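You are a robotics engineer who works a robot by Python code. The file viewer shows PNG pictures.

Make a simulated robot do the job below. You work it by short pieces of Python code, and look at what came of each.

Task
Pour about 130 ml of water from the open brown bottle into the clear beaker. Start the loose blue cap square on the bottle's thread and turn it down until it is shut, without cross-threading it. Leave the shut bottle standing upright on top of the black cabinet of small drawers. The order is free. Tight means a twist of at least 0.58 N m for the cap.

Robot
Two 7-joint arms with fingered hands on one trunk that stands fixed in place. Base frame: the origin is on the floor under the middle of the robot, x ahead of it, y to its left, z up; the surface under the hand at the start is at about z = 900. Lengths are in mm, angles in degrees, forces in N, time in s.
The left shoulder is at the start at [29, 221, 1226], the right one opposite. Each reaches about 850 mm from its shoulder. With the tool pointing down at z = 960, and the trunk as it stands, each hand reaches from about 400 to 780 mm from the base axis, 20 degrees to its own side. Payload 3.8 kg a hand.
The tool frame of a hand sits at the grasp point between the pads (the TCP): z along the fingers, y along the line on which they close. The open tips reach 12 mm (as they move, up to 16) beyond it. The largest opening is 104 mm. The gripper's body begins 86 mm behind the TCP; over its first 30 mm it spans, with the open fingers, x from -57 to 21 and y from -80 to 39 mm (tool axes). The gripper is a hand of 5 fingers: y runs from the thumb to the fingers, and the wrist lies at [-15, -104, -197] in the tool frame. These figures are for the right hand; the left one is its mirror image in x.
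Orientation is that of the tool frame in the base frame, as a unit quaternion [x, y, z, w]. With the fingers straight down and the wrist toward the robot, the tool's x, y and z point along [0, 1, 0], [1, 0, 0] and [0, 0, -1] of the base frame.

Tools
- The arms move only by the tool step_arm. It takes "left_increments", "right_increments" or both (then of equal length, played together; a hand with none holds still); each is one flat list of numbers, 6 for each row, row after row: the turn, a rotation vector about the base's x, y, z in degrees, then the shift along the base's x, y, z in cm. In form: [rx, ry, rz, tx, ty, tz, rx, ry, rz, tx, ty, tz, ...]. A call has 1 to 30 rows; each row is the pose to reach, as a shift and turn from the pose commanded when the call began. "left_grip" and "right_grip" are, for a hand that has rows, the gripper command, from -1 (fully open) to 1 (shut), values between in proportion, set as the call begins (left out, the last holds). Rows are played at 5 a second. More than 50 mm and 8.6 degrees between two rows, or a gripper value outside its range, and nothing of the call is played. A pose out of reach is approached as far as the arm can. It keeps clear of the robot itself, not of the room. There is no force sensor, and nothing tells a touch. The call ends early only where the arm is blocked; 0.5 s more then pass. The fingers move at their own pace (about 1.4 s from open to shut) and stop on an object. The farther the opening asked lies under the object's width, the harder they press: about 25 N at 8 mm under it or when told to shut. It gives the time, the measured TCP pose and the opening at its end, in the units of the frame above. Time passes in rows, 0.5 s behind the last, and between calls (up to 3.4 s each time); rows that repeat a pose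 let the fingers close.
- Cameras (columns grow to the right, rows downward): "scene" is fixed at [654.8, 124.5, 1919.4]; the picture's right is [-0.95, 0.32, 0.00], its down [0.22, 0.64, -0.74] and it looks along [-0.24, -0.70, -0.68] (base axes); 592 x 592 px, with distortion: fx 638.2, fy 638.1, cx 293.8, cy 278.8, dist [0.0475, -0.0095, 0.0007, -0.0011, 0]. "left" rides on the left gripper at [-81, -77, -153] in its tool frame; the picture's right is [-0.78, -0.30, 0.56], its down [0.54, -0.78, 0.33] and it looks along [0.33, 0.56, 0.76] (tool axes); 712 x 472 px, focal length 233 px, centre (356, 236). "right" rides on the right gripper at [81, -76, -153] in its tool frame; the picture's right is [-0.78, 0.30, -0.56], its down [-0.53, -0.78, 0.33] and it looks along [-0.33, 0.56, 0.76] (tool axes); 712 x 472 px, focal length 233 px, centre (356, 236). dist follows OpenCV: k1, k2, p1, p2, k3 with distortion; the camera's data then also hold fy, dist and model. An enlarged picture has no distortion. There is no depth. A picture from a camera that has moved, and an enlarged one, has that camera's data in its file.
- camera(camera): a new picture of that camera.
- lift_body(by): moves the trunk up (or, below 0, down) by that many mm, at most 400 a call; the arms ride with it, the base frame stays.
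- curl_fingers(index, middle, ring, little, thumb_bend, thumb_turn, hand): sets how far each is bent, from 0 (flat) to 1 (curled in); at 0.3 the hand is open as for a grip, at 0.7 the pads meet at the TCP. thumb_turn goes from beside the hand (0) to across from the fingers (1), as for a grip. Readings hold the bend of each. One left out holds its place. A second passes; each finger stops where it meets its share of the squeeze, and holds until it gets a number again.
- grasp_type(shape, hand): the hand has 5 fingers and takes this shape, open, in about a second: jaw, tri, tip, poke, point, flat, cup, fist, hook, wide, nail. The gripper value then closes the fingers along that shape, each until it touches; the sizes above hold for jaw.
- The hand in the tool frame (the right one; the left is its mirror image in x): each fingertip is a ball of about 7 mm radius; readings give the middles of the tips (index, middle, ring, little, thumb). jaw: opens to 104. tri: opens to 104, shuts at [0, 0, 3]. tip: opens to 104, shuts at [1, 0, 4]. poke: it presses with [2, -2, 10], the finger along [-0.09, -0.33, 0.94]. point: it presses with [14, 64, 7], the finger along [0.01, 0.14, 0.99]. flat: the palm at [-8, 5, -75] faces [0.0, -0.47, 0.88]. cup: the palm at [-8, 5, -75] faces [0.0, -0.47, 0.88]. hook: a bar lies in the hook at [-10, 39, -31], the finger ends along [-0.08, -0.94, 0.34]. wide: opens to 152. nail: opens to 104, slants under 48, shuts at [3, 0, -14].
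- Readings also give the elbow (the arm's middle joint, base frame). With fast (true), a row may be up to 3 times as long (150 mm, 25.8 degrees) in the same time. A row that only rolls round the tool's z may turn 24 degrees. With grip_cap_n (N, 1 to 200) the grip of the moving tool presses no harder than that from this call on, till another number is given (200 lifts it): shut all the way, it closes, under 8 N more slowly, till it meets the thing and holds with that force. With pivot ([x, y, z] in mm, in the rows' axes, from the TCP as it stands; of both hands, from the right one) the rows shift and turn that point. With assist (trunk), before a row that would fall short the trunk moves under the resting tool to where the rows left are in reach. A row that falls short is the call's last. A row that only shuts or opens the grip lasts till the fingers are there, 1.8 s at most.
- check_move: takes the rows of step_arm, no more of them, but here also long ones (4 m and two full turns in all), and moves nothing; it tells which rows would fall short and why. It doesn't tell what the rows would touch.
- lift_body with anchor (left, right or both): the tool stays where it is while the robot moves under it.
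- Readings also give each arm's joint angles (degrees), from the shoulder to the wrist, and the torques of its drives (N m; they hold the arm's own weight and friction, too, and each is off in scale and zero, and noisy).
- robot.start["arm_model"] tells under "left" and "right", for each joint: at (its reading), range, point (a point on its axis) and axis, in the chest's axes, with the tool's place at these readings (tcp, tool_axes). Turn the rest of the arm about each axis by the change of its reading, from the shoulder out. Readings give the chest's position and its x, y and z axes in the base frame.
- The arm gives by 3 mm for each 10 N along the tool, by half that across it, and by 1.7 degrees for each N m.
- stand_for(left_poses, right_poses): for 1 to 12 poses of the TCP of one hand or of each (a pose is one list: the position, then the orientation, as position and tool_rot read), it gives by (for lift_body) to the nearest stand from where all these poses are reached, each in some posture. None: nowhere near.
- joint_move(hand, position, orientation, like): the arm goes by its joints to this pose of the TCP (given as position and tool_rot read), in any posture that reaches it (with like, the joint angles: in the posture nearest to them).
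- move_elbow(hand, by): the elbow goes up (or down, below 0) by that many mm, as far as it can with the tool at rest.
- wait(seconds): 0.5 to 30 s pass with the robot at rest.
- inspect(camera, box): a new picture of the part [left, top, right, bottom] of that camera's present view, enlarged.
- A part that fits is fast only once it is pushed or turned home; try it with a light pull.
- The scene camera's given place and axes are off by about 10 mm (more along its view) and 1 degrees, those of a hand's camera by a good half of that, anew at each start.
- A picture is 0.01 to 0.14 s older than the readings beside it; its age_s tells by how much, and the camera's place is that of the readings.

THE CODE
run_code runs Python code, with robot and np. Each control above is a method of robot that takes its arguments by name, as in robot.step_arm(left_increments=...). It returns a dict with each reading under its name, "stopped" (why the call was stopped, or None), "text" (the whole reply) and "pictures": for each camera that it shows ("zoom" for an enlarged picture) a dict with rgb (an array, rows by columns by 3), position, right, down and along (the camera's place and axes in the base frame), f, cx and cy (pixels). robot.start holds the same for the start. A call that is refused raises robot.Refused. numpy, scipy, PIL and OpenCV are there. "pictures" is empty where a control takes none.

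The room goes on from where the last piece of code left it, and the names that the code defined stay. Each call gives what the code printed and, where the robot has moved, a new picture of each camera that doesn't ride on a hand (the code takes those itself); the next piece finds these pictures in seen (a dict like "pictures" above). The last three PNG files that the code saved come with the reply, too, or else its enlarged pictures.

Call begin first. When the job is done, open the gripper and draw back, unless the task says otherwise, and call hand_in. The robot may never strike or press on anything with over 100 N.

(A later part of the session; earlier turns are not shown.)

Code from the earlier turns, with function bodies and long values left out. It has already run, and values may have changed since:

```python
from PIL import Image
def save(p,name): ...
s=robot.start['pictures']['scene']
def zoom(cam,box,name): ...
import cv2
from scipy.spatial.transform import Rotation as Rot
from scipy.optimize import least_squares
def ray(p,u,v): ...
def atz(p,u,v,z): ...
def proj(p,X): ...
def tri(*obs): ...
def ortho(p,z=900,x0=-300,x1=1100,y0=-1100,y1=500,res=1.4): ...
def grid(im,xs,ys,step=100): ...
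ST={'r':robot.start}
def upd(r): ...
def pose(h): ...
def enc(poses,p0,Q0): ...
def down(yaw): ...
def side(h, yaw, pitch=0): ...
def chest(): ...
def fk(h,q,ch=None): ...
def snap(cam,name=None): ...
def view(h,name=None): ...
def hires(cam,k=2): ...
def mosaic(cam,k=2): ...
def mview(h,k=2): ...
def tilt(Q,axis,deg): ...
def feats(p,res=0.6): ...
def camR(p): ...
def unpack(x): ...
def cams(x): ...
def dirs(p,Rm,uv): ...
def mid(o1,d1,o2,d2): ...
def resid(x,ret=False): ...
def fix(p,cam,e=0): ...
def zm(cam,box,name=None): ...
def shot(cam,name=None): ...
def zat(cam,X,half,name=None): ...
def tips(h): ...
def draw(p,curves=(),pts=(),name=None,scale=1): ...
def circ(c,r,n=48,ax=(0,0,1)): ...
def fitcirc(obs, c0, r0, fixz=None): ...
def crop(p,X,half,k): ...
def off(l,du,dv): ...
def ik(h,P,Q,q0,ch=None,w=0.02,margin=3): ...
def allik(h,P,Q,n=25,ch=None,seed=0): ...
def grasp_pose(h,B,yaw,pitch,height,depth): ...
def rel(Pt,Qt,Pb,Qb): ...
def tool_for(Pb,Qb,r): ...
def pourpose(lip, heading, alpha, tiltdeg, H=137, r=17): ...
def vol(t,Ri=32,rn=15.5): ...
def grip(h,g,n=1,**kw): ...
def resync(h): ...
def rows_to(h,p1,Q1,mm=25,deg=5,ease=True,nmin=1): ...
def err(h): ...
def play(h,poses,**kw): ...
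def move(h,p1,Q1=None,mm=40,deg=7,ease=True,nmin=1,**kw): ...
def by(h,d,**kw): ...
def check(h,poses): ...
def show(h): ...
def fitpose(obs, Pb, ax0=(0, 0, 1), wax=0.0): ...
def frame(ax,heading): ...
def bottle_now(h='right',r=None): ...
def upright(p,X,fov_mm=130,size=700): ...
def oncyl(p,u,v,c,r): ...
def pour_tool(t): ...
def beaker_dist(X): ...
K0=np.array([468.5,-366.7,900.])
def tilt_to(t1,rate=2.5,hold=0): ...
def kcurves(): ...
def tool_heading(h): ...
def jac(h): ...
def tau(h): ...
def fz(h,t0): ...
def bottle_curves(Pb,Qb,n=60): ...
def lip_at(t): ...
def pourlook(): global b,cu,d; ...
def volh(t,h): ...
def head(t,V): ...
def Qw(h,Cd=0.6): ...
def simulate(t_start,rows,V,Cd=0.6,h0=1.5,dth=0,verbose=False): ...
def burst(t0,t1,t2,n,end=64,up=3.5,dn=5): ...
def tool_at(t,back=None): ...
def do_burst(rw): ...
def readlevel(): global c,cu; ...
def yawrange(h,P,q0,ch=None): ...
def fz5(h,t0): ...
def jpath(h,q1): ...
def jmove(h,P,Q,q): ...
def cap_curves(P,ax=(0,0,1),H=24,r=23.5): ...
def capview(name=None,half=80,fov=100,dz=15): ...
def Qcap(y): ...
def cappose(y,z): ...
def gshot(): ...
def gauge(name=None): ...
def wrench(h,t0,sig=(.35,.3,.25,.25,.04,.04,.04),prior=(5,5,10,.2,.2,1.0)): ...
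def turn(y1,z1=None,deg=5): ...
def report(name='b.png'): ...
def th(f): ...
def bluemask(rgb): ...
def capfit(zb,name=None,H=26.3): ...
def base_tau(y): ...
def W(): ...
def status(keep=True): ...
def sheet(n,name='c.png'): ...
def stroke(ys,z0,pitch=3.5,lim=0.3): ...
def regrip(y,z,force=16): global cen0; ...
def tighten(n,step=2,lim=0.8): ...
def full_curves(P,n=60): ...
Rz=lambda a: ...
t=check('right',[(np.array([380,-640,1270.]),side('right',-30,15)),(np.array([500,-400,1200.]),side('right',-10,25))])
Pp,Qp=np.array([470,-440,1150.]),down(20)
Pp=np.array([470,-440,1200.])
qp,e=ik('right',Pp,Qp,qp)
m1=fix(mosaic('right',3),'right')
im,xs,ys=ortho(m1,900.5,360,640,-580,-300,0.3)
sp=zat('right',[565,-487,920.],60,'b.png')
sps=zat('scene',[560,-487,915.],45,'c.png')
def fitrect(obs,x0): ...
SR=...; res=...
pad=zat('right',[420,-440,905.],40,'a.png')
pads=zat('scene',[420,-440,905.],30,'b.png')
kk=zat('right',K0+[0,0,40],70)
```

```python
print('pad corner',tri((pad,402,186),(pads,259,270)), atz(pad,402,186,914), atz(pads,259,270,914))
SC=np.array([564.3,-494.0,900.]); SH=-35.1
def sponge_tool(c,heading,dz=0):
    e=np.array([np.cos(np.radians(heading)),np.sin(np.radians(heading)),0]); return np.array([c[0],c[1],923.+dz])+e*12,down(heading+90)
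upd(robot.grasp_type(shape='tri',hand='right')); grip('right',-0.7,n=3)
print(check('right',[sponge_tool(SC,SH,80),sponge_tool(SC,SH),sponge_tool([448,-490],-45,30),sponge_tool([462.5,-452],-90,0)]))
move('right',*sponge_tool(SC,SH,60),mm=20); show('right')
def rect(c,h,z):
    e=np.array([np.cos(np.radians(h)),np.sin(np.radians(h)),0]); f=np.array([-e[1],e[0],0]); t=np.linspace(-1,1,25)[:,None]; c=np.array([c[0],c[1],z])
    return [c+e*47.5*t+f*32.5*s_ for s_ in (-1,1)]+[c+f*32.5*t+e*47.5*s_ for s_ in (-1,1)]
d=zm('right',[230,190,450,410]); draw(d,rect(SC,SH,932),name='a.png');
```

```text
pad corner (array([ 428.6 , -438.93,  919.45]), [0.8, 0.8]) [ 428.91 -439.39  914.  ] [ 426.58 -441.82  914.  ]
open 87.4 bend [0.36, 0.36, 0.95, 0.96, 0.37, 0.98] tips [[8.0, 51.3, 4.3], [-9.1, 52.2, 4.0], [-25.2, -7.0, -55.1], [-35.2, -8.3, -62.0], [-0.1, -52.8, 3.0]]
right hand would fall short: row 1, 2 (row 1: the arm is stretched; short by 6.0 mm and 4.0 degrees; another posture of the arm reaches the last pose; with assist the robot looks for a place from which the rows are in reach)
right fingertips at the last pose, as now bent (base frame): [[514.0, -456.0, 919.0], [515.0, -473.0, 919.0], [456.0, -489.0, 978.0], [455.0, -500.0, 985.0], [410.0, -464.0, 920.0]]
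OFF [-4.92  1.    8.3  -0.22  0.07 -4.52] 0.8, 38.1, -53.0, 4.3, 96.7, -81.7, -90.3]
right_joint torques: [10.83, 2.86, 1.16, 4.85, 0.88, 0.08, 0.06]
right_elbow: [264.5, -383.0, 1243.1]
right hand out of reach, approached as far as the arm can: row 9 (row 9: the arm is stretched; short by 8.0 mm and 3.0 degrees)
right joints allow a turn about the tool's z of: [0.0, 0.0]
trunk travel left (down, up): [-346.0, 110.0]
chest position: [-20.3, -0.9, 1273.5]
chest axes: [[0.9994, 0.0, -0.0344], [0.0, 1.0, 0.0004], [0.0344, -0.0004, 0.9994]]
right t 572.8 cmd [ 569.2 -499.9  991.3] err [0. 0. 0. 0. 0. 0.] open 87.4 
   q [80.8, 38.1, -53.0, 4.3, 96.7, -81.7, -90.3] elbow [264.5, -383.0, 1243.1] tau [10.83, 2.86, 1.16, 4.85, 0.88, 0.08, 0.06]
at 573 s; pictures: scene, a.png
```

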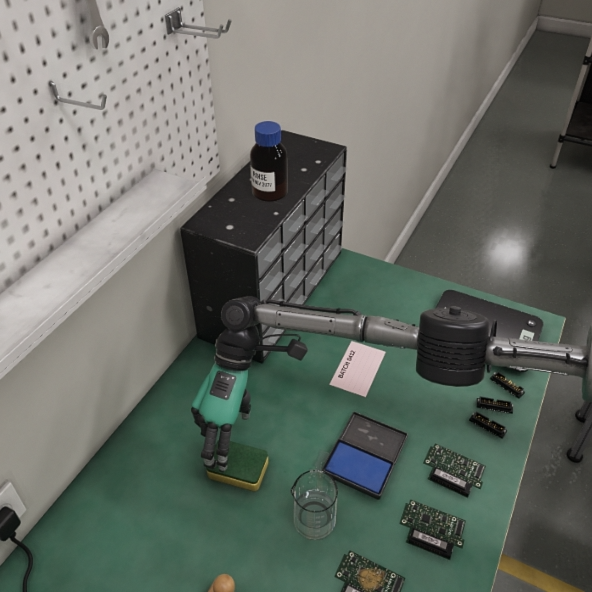

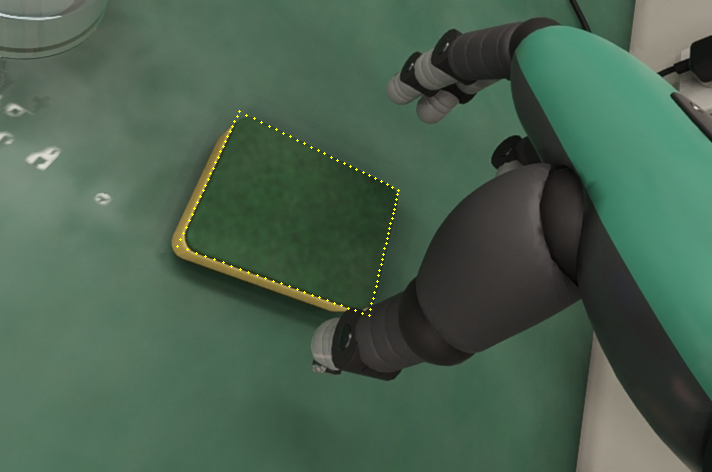

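```python
move('right',[520,-490,1130],down(35),mm=25); show('right')
upd(robot.lift_body(by=-80)); resync('right'); resync('left'); show('right'); show('left'); print(ST['r']['chest position'])
def sponge_tool(c,heading,dz=0):
    e=np.array([np.cos(np.radians(heading)),np.sin(np.radians(heading)),0]); f=np.array([-e[1],e[0],0])
    return np.array([c[0],c[1],922.5+dz])+e*8,Rot.from_rotvec(-f*10,degrees=True)*down(heading+90)
P,Q=sponge_tool(SC,SH); print('wrist',P+Q.apply([-15,-104,-197]))
print(check('right',[sponge_tool(SC,SH,60),sponge_tool(SC,SH),sponge_tool([448,-490],-45,30),sponge_tool([462.5,-452],-90,0)]))
```

```text
right t 577.8 cmd [ 520. -490. 1130.] err [-1.    0.8   0.5   0.1  -0.05 -0.28] open 87.4 
   q [86.5, 74.9, -73.2, 69.2, 109.2, -72.1, -42.9] elbow [124.9, -495.9, 1270.2] tau [7.9, 1.81, 6.28, 0.54, 0.62, 0.62, 0.04]
right t 579.5 cmd [ 519.1 -489.7 1050. ] err [0. 0. 0. 0. 0. 0.] open 87.4 
   q [57.2, 71.7, -28.5, 73.7, 95.6, -81.2, -39.7] elbow [137.8, -496.8, 1145.4] tau [8.11, 8.68, 6.36, 3.41, 0.63, 0.67, 0.05]
left t 579.5 cmd [ 473.6   80.4 1141.2] err [0. 0. 0. 0. 0. 0.] open 94.3 
   q [17.9, 32.9, -13.4, 143.8, 20.7, -62.6, 105.5] elbow [120.2, 373.5, 954.7] tau [7.35, 2.9, 4.89, 2.67, -0.45, 1.06, 0.01]
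[-1.8, 0.1, 1194.1]
wrist [ 495.14 -572.51 1119.11]
every row is in reach
right fingertips at the last pose, as now bent (base frame): [[514.0, -453.0, 918.0], [515.0, -469.0, 920.0], [456.0, -475.0, 981.0], [455.0, -485.0, 990.0], [410.0, -461.0, 920.0]]
at 580 s; pictures: scene
```

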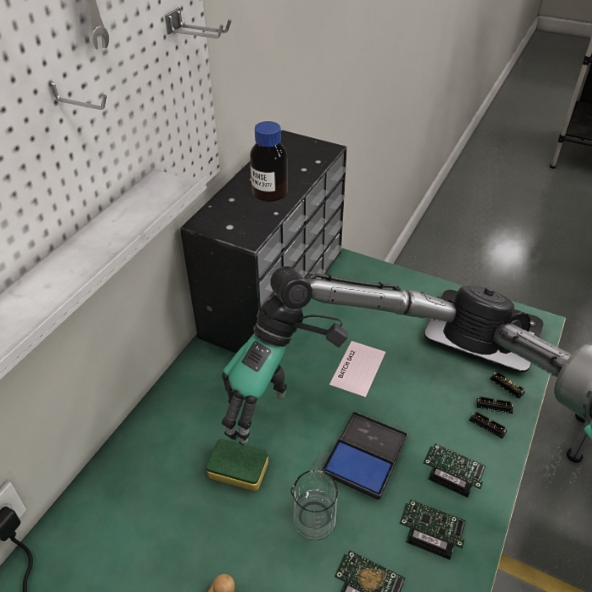

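```python
ok=move('right',*sponge_tool(SC,SH,50),mm=20); show('right')
d=zm('right',[230,190,450,410]); draw(d,rect(SC,SH,932),name='a.png')
ok=ok and move('right',*sponge_tool(SC,SH,0),mm=10); show('right')
d=zm('right',[230,190,450,410]); draw(d,rect(SC,SH,932),name='b.png')
if ok:
    grip('right',-0.45,n=2); grip('right',1,n=6,grip_cap_n=6); grip('right',1,n=3,grip_cap_n=12)
    move('right',*sponge_tool(SC,SH,30),mm=8); show('right')
    d=zm('right',[230,190,450,410]); draw(d,rect(SC,SH,962),name='c.png')
```

```text
right t 583.7 cmd [ 570.85 -498.6   972.5 ] err [0.45 0.4  0.6  0.13 0.33 0.04] open 87.4 
   q [61.9, 58.0, -31.6, 54.4, 90.7, -80.9, -73.2] elbow [196.5, -459.6, 1116.6] tau [8.77, 8.05, 4.99, 5.15, 0.88, 0.51, 0.1]
right t 586.2 cmd [ 570.85 -498.6   922.5 ] err [ 1.05 -0.3   0.1   0.23  0.18 -0.16] open 87.4 
   q [56.5, 56.5, -30.8, 52.6, 91.3, -76.3, -76.8] elbow [187.0, -455.6, 1103.5] tau [8.95, 8.27, 4.65, 4.88, 0.81, 0.45, 0.02]
open 74.3 bend [0.41, 0.41, 0.95, 0.96, 0.42, 0.99] tips [[7.9, 45.3, 3.7], [-8.6, 44.2, 3.4], [-25.2, -7.0, -55.1], [-35.2, -8.3, -62.0], [-0.3, -45.0, 2.4]]
open 44.3 bend [0.56, 0.58, 0.95, 0.96, 0.47, 1.0] tips [[9.2, 24.5, 5.1], [-9.5, 21.9, 5.1], [-25.2, -7.0, -55.1], [-35.2, -8.3, -62.0], [-0.3, -43.0, 3.3]]
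open 34.4 bend [0.66, 0.67, 0.96, 0.96, 0.47, 1.0] tips [[9.2, 11.7, 4.2], [-7.8, 11.4, 4.3], [-25.8, -7.5, -56.0], [-35.2, -8.3, -62.0], [0.3, -43.0, 2.9]]
right t 592.9 cmd [ 570.85 -498.6   952.5 ] err [ 0.85  0.1   0.7   0.11  0.22 -0.06] open 5.9 
   q [59.2, 57.4, -30.5, 54.1, 90.5, -79.2, -74.5] elbow [189.7, -463.0, 1108.9] tau [9.21, 7.4, 4.73, 4.75, 0.85, 0.47, 0.01]
at 593 s; pictures: scene, a.png, b.png, c.png
```

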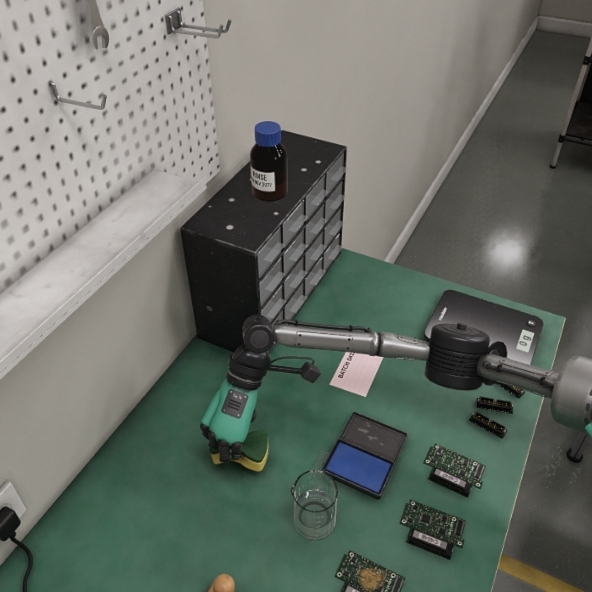

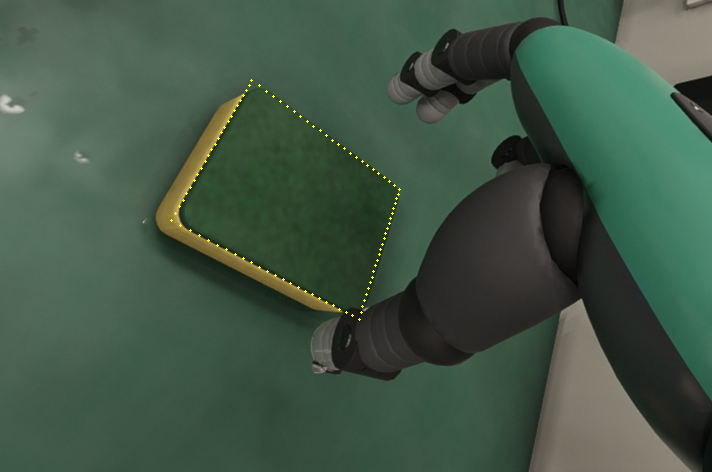

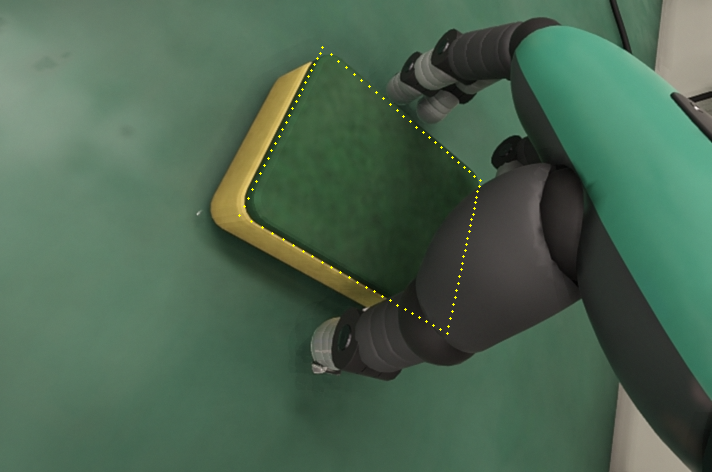

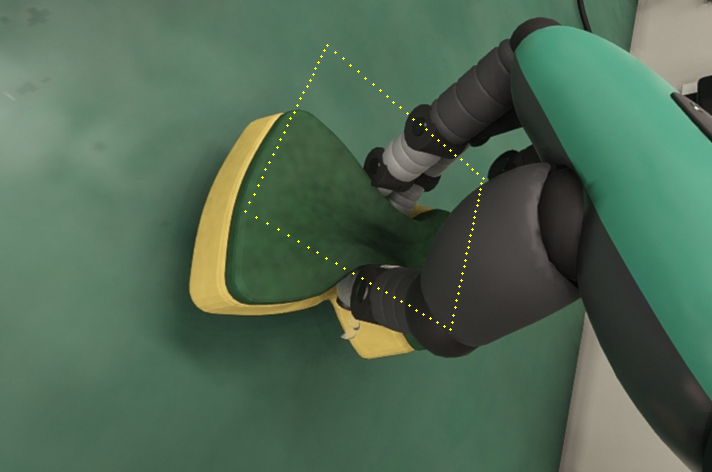

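```python
move('right',*sponge_tool(SC,SH,2),mm=8)
grip('right',0.3,n=3); grip('right',-0.2,n=3); grip('right',-0.75,n=4); upd(robot.wait(seconds=1)); show('right')
d=zm('right',[230,190,450,410]); draw(d,rect(SC,SH,932),name='b.png')
b=zat('scene',SC+[0,0,20],50); draw(b,rect(SC,SH,932),name='a.png');
```

```text
open 36.3 bend [0.54, 0.55, 1.0, 1.0, 0.57, 1.0] tips [[8.6, 27.4, 4.2], [-9.2, 27.5, 3.8], [-24.9, -6.3, -62.2], [-37.3, -5.6, -67.6], [0.3, -27.7, 3.2]]
open 61.6 bend [0.46, 0.46, 0.95, 0.96, 0.47, 0.99] tips [[7.7, 38.0, 4.2], [-7.8, 39.8, 4.7], [-25.5, -6.6, -54.8], [-36.3, -8.3, -62.4], [0.4, -40.3, 2.8]]
open 90.0 bend [0.35, 0.35, 0.95, 0.96, 0.36, 0.98] tips [[8.3, 52.6, 4.1], [-7.4, 52.8, 4.1], [-25.5, -6.6, -54.8], [-36.3, -8.3, -62.4], [-0.6, -53.9, 3.0]]
right t 603.1 cmd [ 570.85 -498.6   924.5 ] err [ 0.45 -0.4   0.3   0.11  0.22 -0.06] open 90.0 
   q [56.4, 56.4, -30.1, 52.9, 90.8, -76.7, -76.6] elbow [187.6, -456.5, 1101.2] tau [9.17, 8.49, 4.86, 4.81, 0.85, 0.4, 0.04]
at 604 s; pictures: scene, b.png, a.png
```

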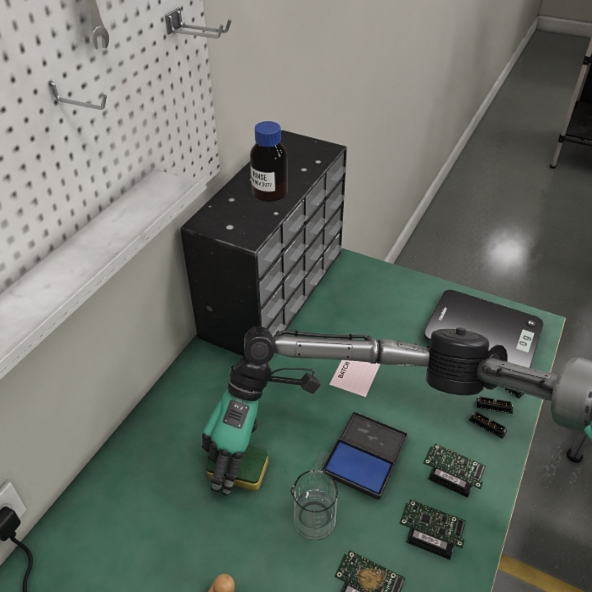

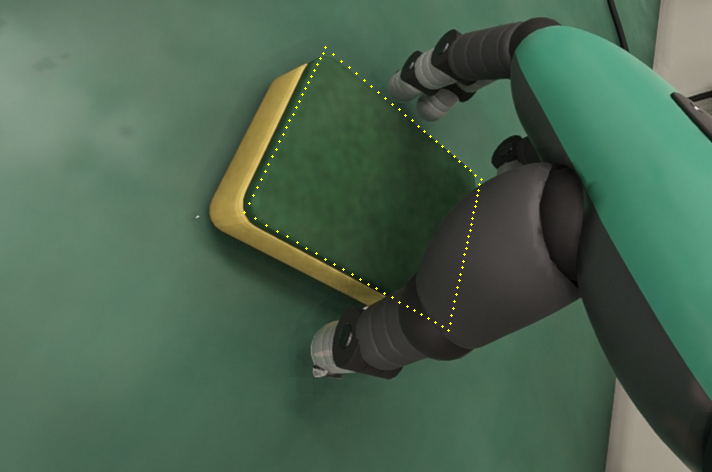

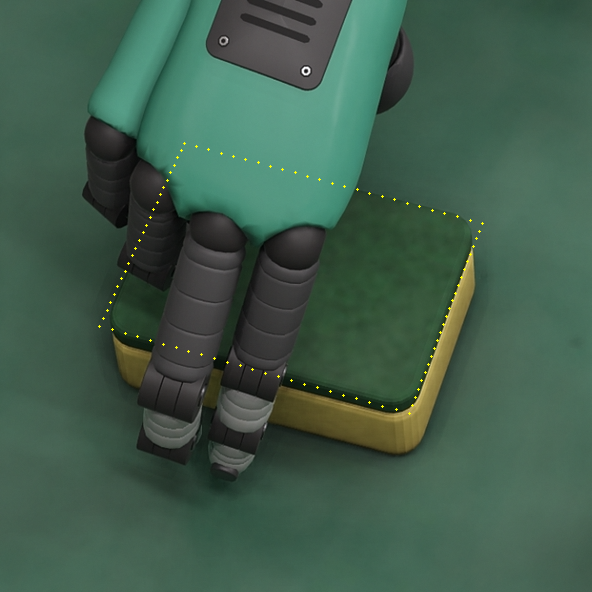

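```python
move('right',*sponge_tool(SC,SH,-1),mm=3)
grip('right',-0.3,n=3,grip_cap_n=12); grip('right',0.15,n=4)
move('right',*sponge_tool(SC,SH,35),mm=10); show('right')
d=zm('right',[230,190,450,410]); draw(d,rect(SC,SH,968),name='a.png')
if ST['r']['right_opening']>38:
    cB=[450,-492.5]
    move('right',*sponge_tool([490,-510],-42,35),mm=15); move('right',*sponge_tool(cB,-45,22),mm=12); show('right')
    d=zm('right',[210,170,450,410]); draw(d,rect(cB,-45,923),name='b.png')
    b=zat('scene',[435,-465,915.],50); draw(b,rect(cB,-45,923),name='c.png')
```

```text
open 68.3 bend [0.44, 0.44, 0.95, 0.96, 0.44, 0.99] tips [[7.7, 41.1, 4.5], [-8.8, 41.4, 4.6], [-25.5, -6.6, -54.8], [-36.3, -8.3, -62.4], [-0.1, -41.3, 2.3]]
open 40.8 bend [0.53, 0.54, 1.0, 1.0, 0.55, 1.0] tips [[7.4, 29.2, 3.5], [-9.5, 27.6, 3.4], [-24.8, -6.2, -63.8], [-35.9, -6.9, -68.5], [0.2, -28.5, 2.9]]
right t 612.1 cmd [ 570.85 -498.6   957.5 ] err [ 1.75 -0.1   0.3   0.    0.25 -0.07] open 44.7 
   q [60.3, 58.0, -32.2, 54.3, 91.6, -79.1, -74.0] elbow [189.9, -459.2, 1114.1] tau [8.85, 7.37, 5.02, 4.24, 0.87, 0.4, -0.01]
right t 616.7 cmd [ 455.66 -498.16  944.5 ] err [-0.56  0.16 -0.5   0.12 -0.35  0.29] open 44.9 
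   q [21.2, 99.1, -31.7, 91.6, 129.1, -45.5, -68.1] elbow [52.6, -513.6, 1228.1] tau [5.23, 13.25, 6.98, -2.29, 0.53, 0.4, 0.02]
at 618 s; pictures: scene, a.png, b.png, c.png
```

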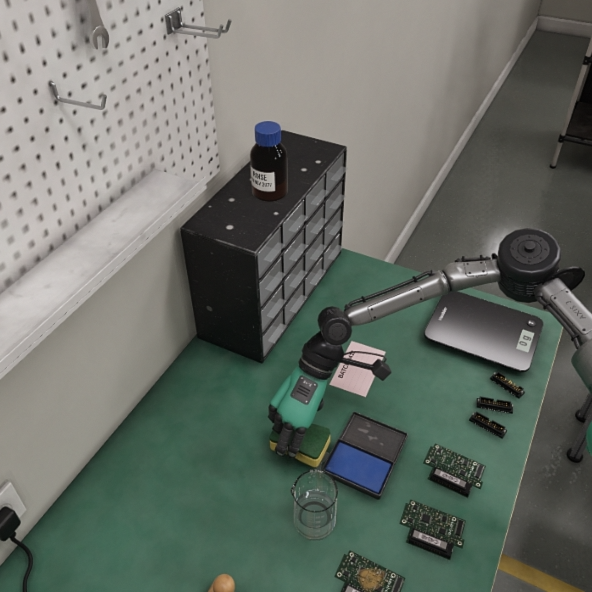

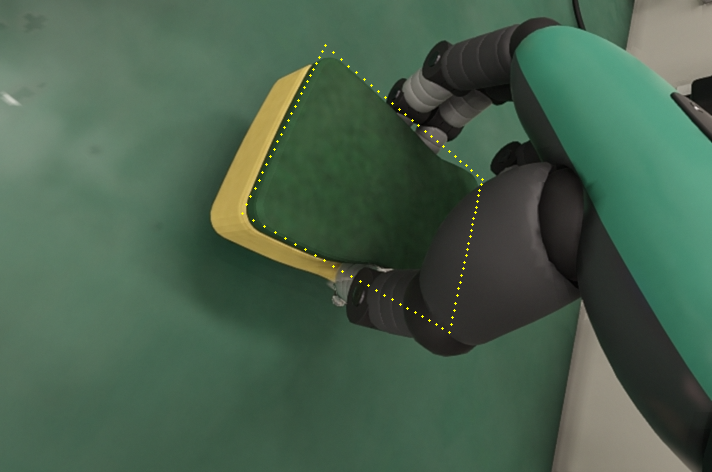

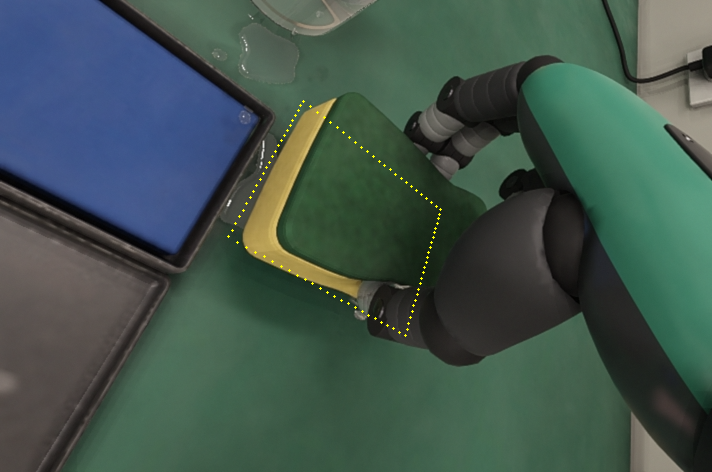

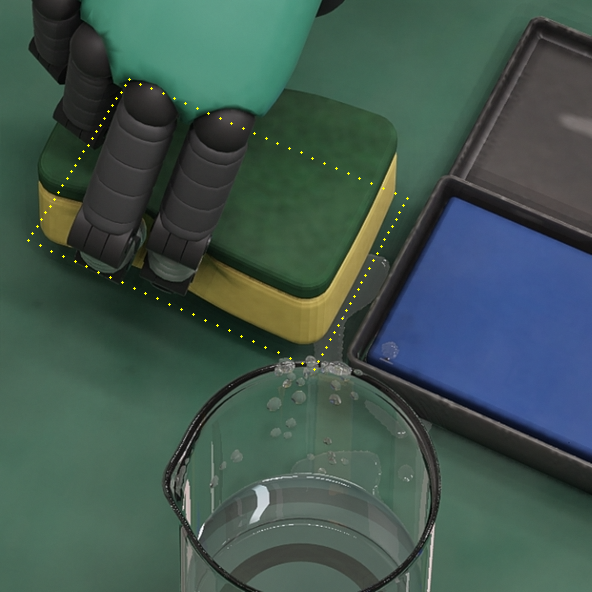

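```python
cB=[447,-489.5]
move('right',*sponge_tool(cB,-45,18),mm=5); move('right',*sponge_tool(cB,-45,-4),mm=5); upd(robot.wait(seconds=3)); show('right')
d=zm('right',[210,170,450,410],'a.png')
move('right',*sponge_tool(cB,-45,25),mm=8); move('right',*sponge_tool([480,-520],-45,30),mm=15)
d=zat('right',[430,-445,900.],60,'b.png'); b=zat('scene',[430,-450,900.],40,'c.png')
```

```text
right t 625.3 cmd [ 452.66 -495.16  918.5 ] err [ 0.94 -0.14  1.2   0.16 -0.23  0.44] open 44.3 
   q [20.6, 97.8, -34.0, 91.9, 128.9, -42.6, -69.5] elbow [57.4, -512.5, 1220.6] tau [4.21, 12.84, 5.51, -1.5, 0.45, 0.25, 0.05]
at 630 s; pictures: scene, a.png, b.png, c.png
```

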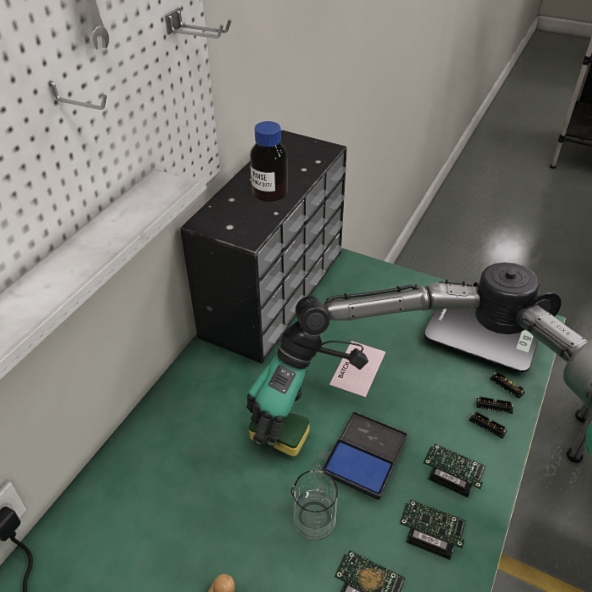

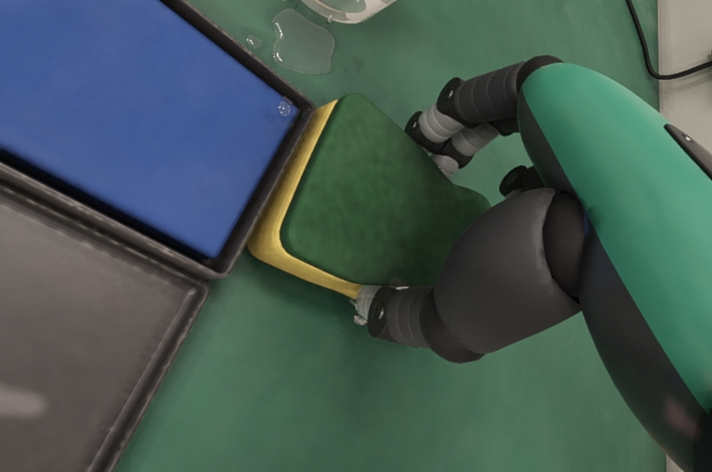

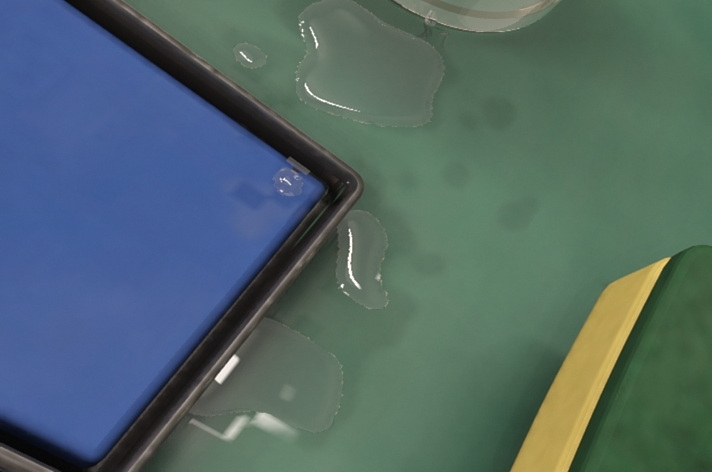

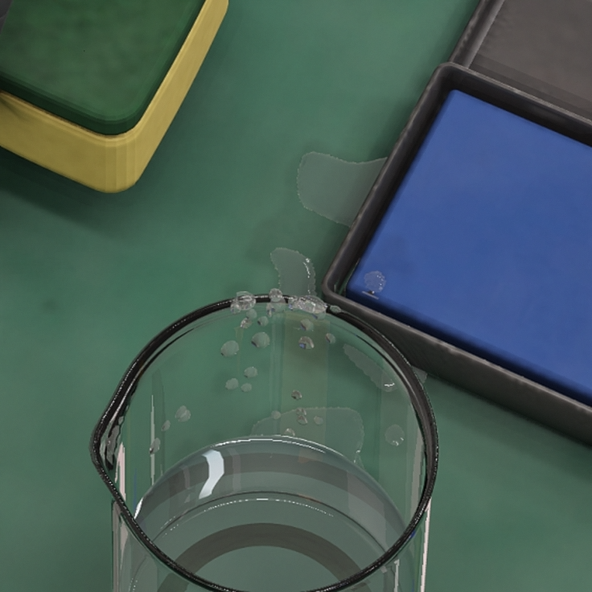

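```python
def area(p,uv): 
    P=np.array([atz(p,u,v,900.8)[:2] for u,v in uv],np.float32); return round(cv2.contourArea(P))
print('before B',area(pad,[(427,190),(440,172),(475,170),(500,197),(545,215),(543,290),(574,375),(570,402),(520,435),(455,460),(437,430),(440,365),(470,290),(450,240)]))
print('after B',area(d,[(265,318),(300,332),(335,355),(344,385),(330,425),(305,433),(275,418),(250,412),(192,417)]),area(d,[(345,215),(370,213),(387,240),(380,275),(388,300),(370,309),(340,290),(337,245)]))
print('A',area(d,[(300,15),(330,-3),(370,12),(400,32),(435,45),(444,75),(430,122),(380,126),(330,115),(297,92),(305,50)]))
```

```text
before B 561
after B 339 163
A 707
at 630 s; pictures: none, as the robot has not moved
```

```python
cB=[446.5,-489]
move('right',*sponge_tool(cB,-45,22),mm=12); move('right',*sponge_tool(cB,-45,-8),mm=5); upd(robot.wait(seconds=6)); show('right')
zm('right',[210,170,450,410],'a.png')
move('right',*sponge_tool([468,-510.5],-45,-7),mm=3); upd(robot.wait(seconds=1))
move('right',*sponge_tool([468,-510.5],-45,25),mm=8); move('right',*sponge_tool([500,-530],-45,30),mm=15); upd(robot.wait(seconds=2))
d=zat('right',[435,-460,900.],65,'b.png'); b=zat('scene',[435,-465,900.],45,'c.png')
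```

```text
right t 641.9 cmd [ 452.16 -494.66  914.5 ] err [ 0.84 -0.14  1.8   0.07 -0.45  0.4 ] open 44.9 
   q [16.5, 97.7, -31.2, 91.6, 129.7, -41.6, -70.4] elbow [56.7, -514.4, 1222.6] tau [3.61, 12.51, 5.0, -1.64, 0.38, 0.18, 0.0]
at 654 s; pictures: scene, a.png, b.png, c.png
```

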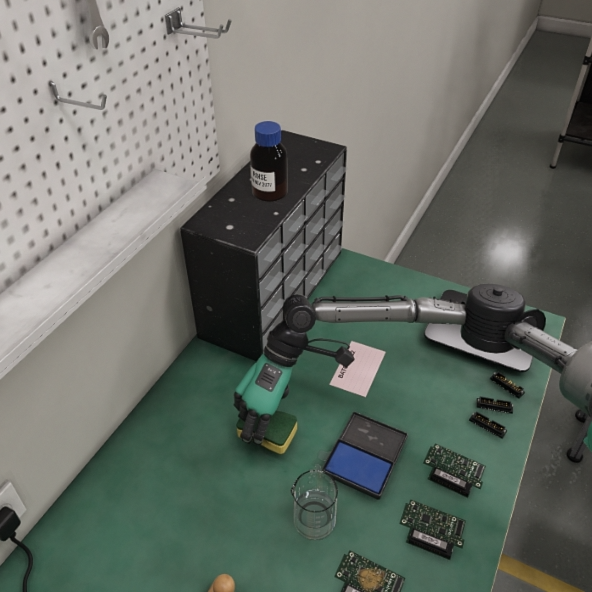

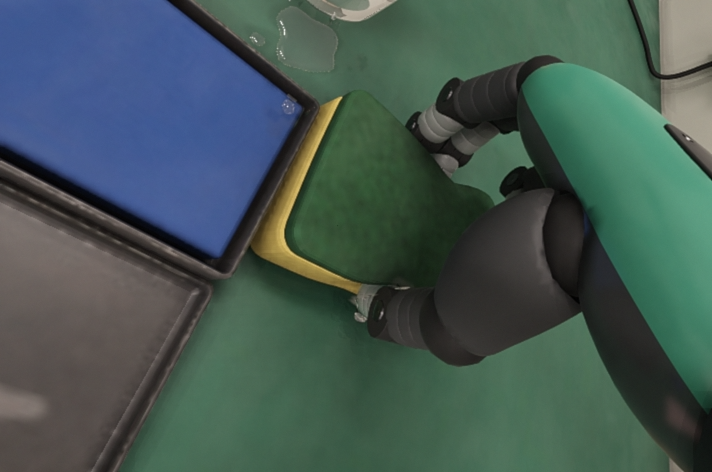

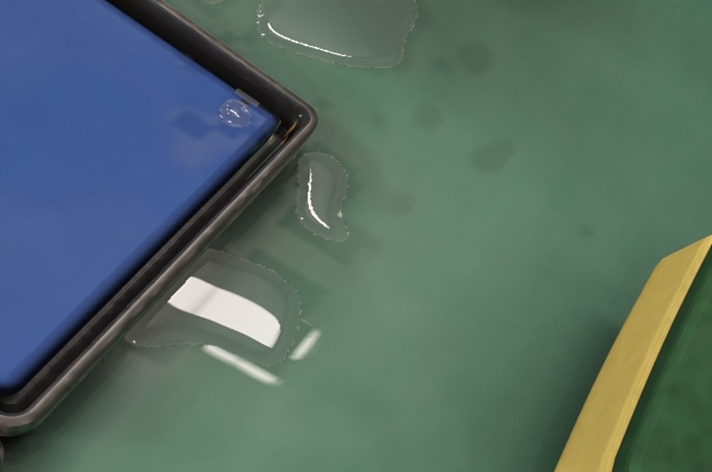

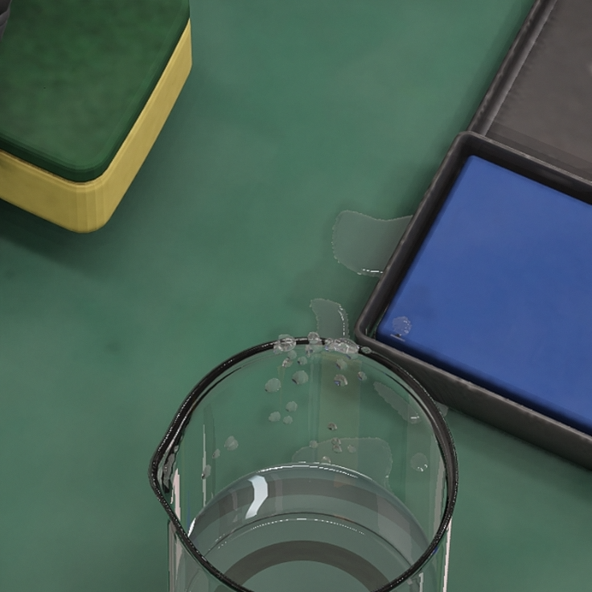

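```python
move('right',*sponge_tool(SC,SH,28),mm=15); move('right',*sponge_tool(SC,SH,0),mm=6)
grip('right',-0.3,n=3); grip('right',-0.8,n=4,grip_cap_n=200)
move('right',*sponge_tool(SC,SH,70),mm=15); show('right')
d=zm('right',[230,190,450,410]); draw(d,rect(SC,SH,932),name='a.png')
move('right',[530,-490,1100],down(30),mm=25); show('right')
upd(robot.lift_body(by=80)); resync('right'); resync('left')
upd(robot.grasp_type(shape='jaw',hand='right'))
move('right',[300,-450,1300],down(0)); show('right'); show('left')
fin=shot('scene')
Image.fromarray(np.concatenate([s['rgb'],fin['rgb']],1)).save('b.png')
```

```text
open 65.8 bend [0.44, 0.44, 0.95, 0.96, 0.45, 0.99] tips [[9.1, 41.3, 3.6], [-8.7, 41.5, 4.2], [-24.4, -7.3, -56.1], [-36.9, -8.3, -62.3], [0.0, -41.8, 2.6]]
open 91.8 bend [0.34, 0.34, 0.95, 0.96, 0.35, 0.98] tips [[10.4, 53.8, 3.9], [-9.3, 53.7, 3.7], [-24.4, -7.3, -56.1], [-36.9, -8.3, -62.3], [-0.7, -55.3, 3.4]]
right t 664.7 cmd [ 570.85 -498.6   992.5 ] err [ 0.15 -0.6   0.    0.06 -0.25  0.18] open 91.8 
   q [62.3, 57.1, -28.2, 54.8, 88.0, -83.4, -72.6] elbow [194.8, -459.9, 1121.7] tau [9.55, 6.72, 4.5, 4.83, 0.8, 0.38, 0.03]
right t 667.1 cmd [ 530. -490. 1100.] err [ 1.2  -0.3  -0.1   0.1  -0.06 -0.  ] open 91.8 
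   q [64.4, 66.0, -24.5, 71.1, 86.0, -88.7, -33.3] elbow [161.9, -480.2, 1151.1] tau [7.91, 7.4, 5.43, 4.07, 0.48, 0.77, 0.04]
right t 672.4 cmd [ 300. -450. 1300.] err [-0.2   0.2  -0.1  -0.08 -0.08  0.16] open 98.0 
   q [3.8, 73.0, 56.8, 117.2, 86.3, -114.3, 13.7] elbow [38.5, -508.0, 1210.2] tau [3.6, 12.25, 3.81, 0.25, -0.06, 0.77, 0.04]
left t 672.4 cmd [ 474.5   80.6 1220.9] err [-0.2  -1.2   1.4  -0.08 -0.14 -0.01] open 94.3 
   q [12.1, 11.3, -8.0, 140.1, 19.7, -67.8, 84.4] elbow [101.1, 274.7, 995.0] tau [7.4, 0.55, 2.27, 3.08, -0.11, 0.98, 0.01]
at 673 s; pictures: scene, a.png, b.png
```

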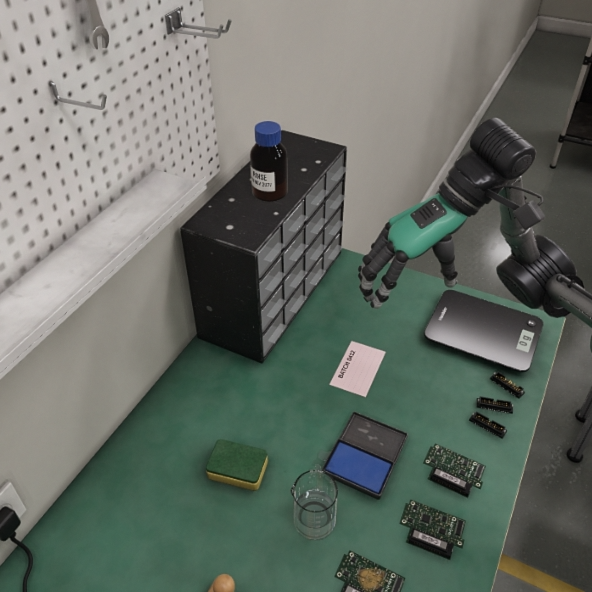

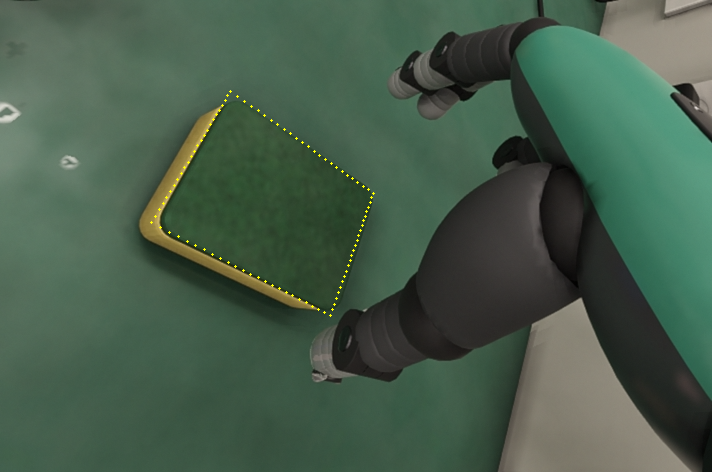

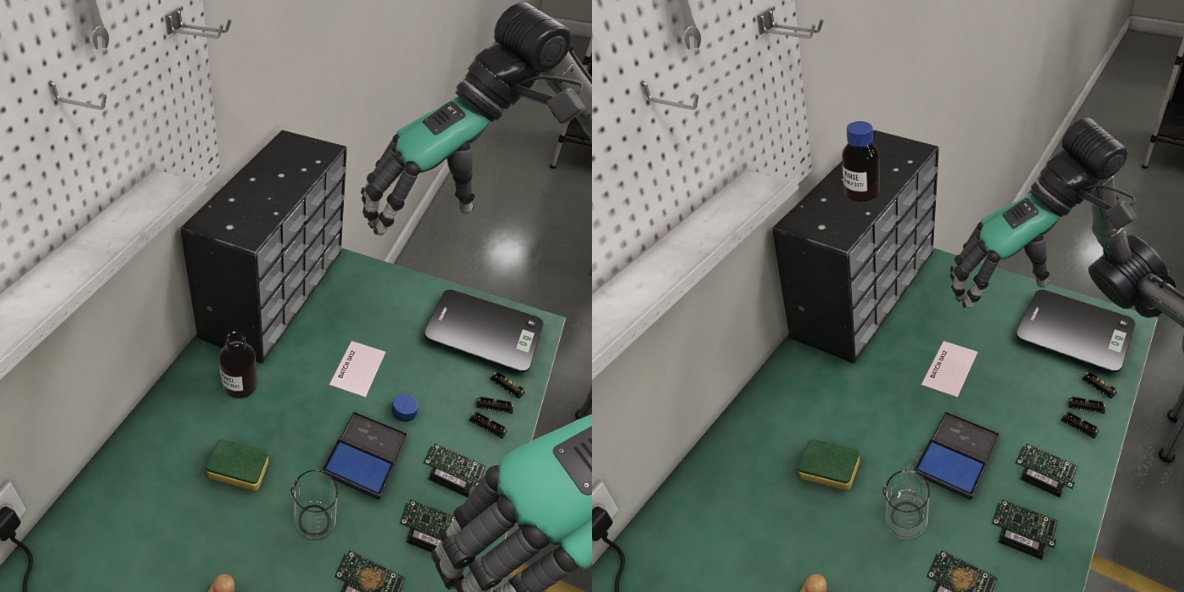

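```python
r = robot.camera(camera='scene')
from PIL import Image
Image.fromarray(r['pictures']['scene']['rgb']).save('final_scene.png')
z = robot.inspect(camera='scene', box=[265,455,365,555])
Image.fromarray(z['pictures']['zoom']['rgb']).save('a.png')
try:
    zat('scene', np.array([384,-886,1198])+[0,0,50], 70, 'b.png')
except Exception as e:
    print('err', e)
print(r['text'][:1500])
```

```text
taken
at 676 s; pictures: final_scene.png, a.png, b.png
```

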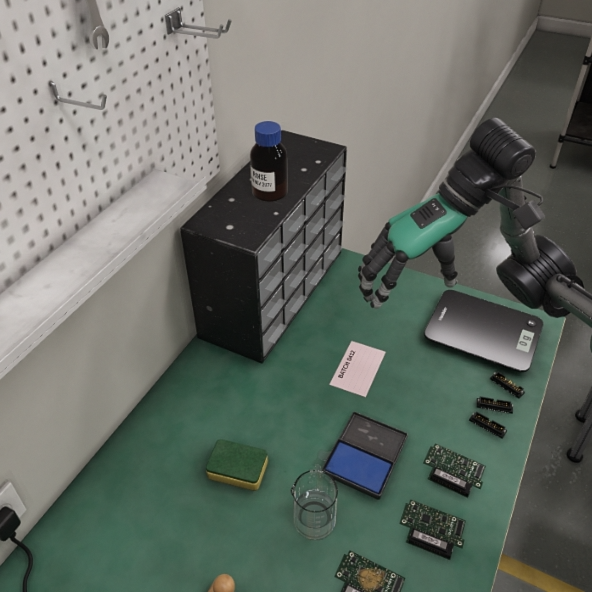

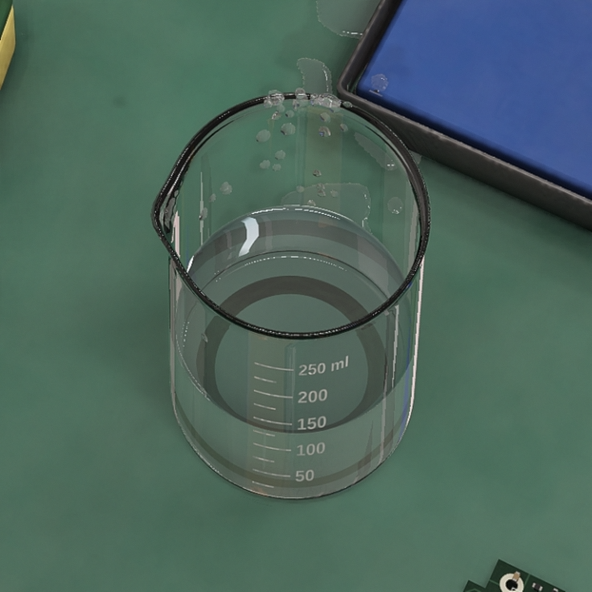

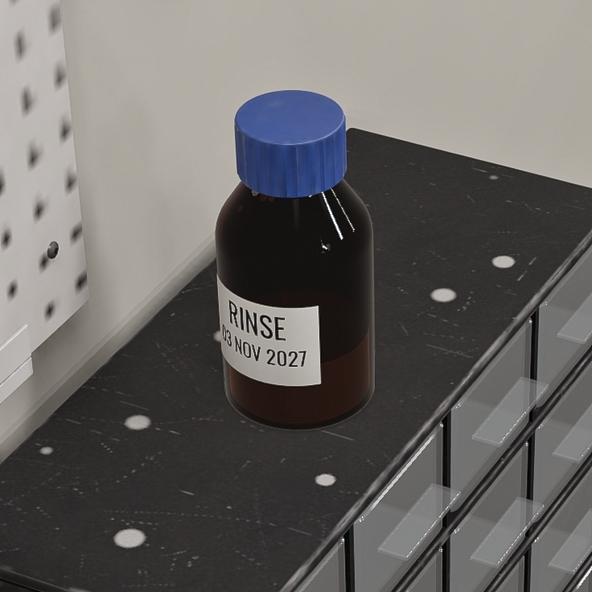

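Request:
hand_in()

```text
Handed in.
```

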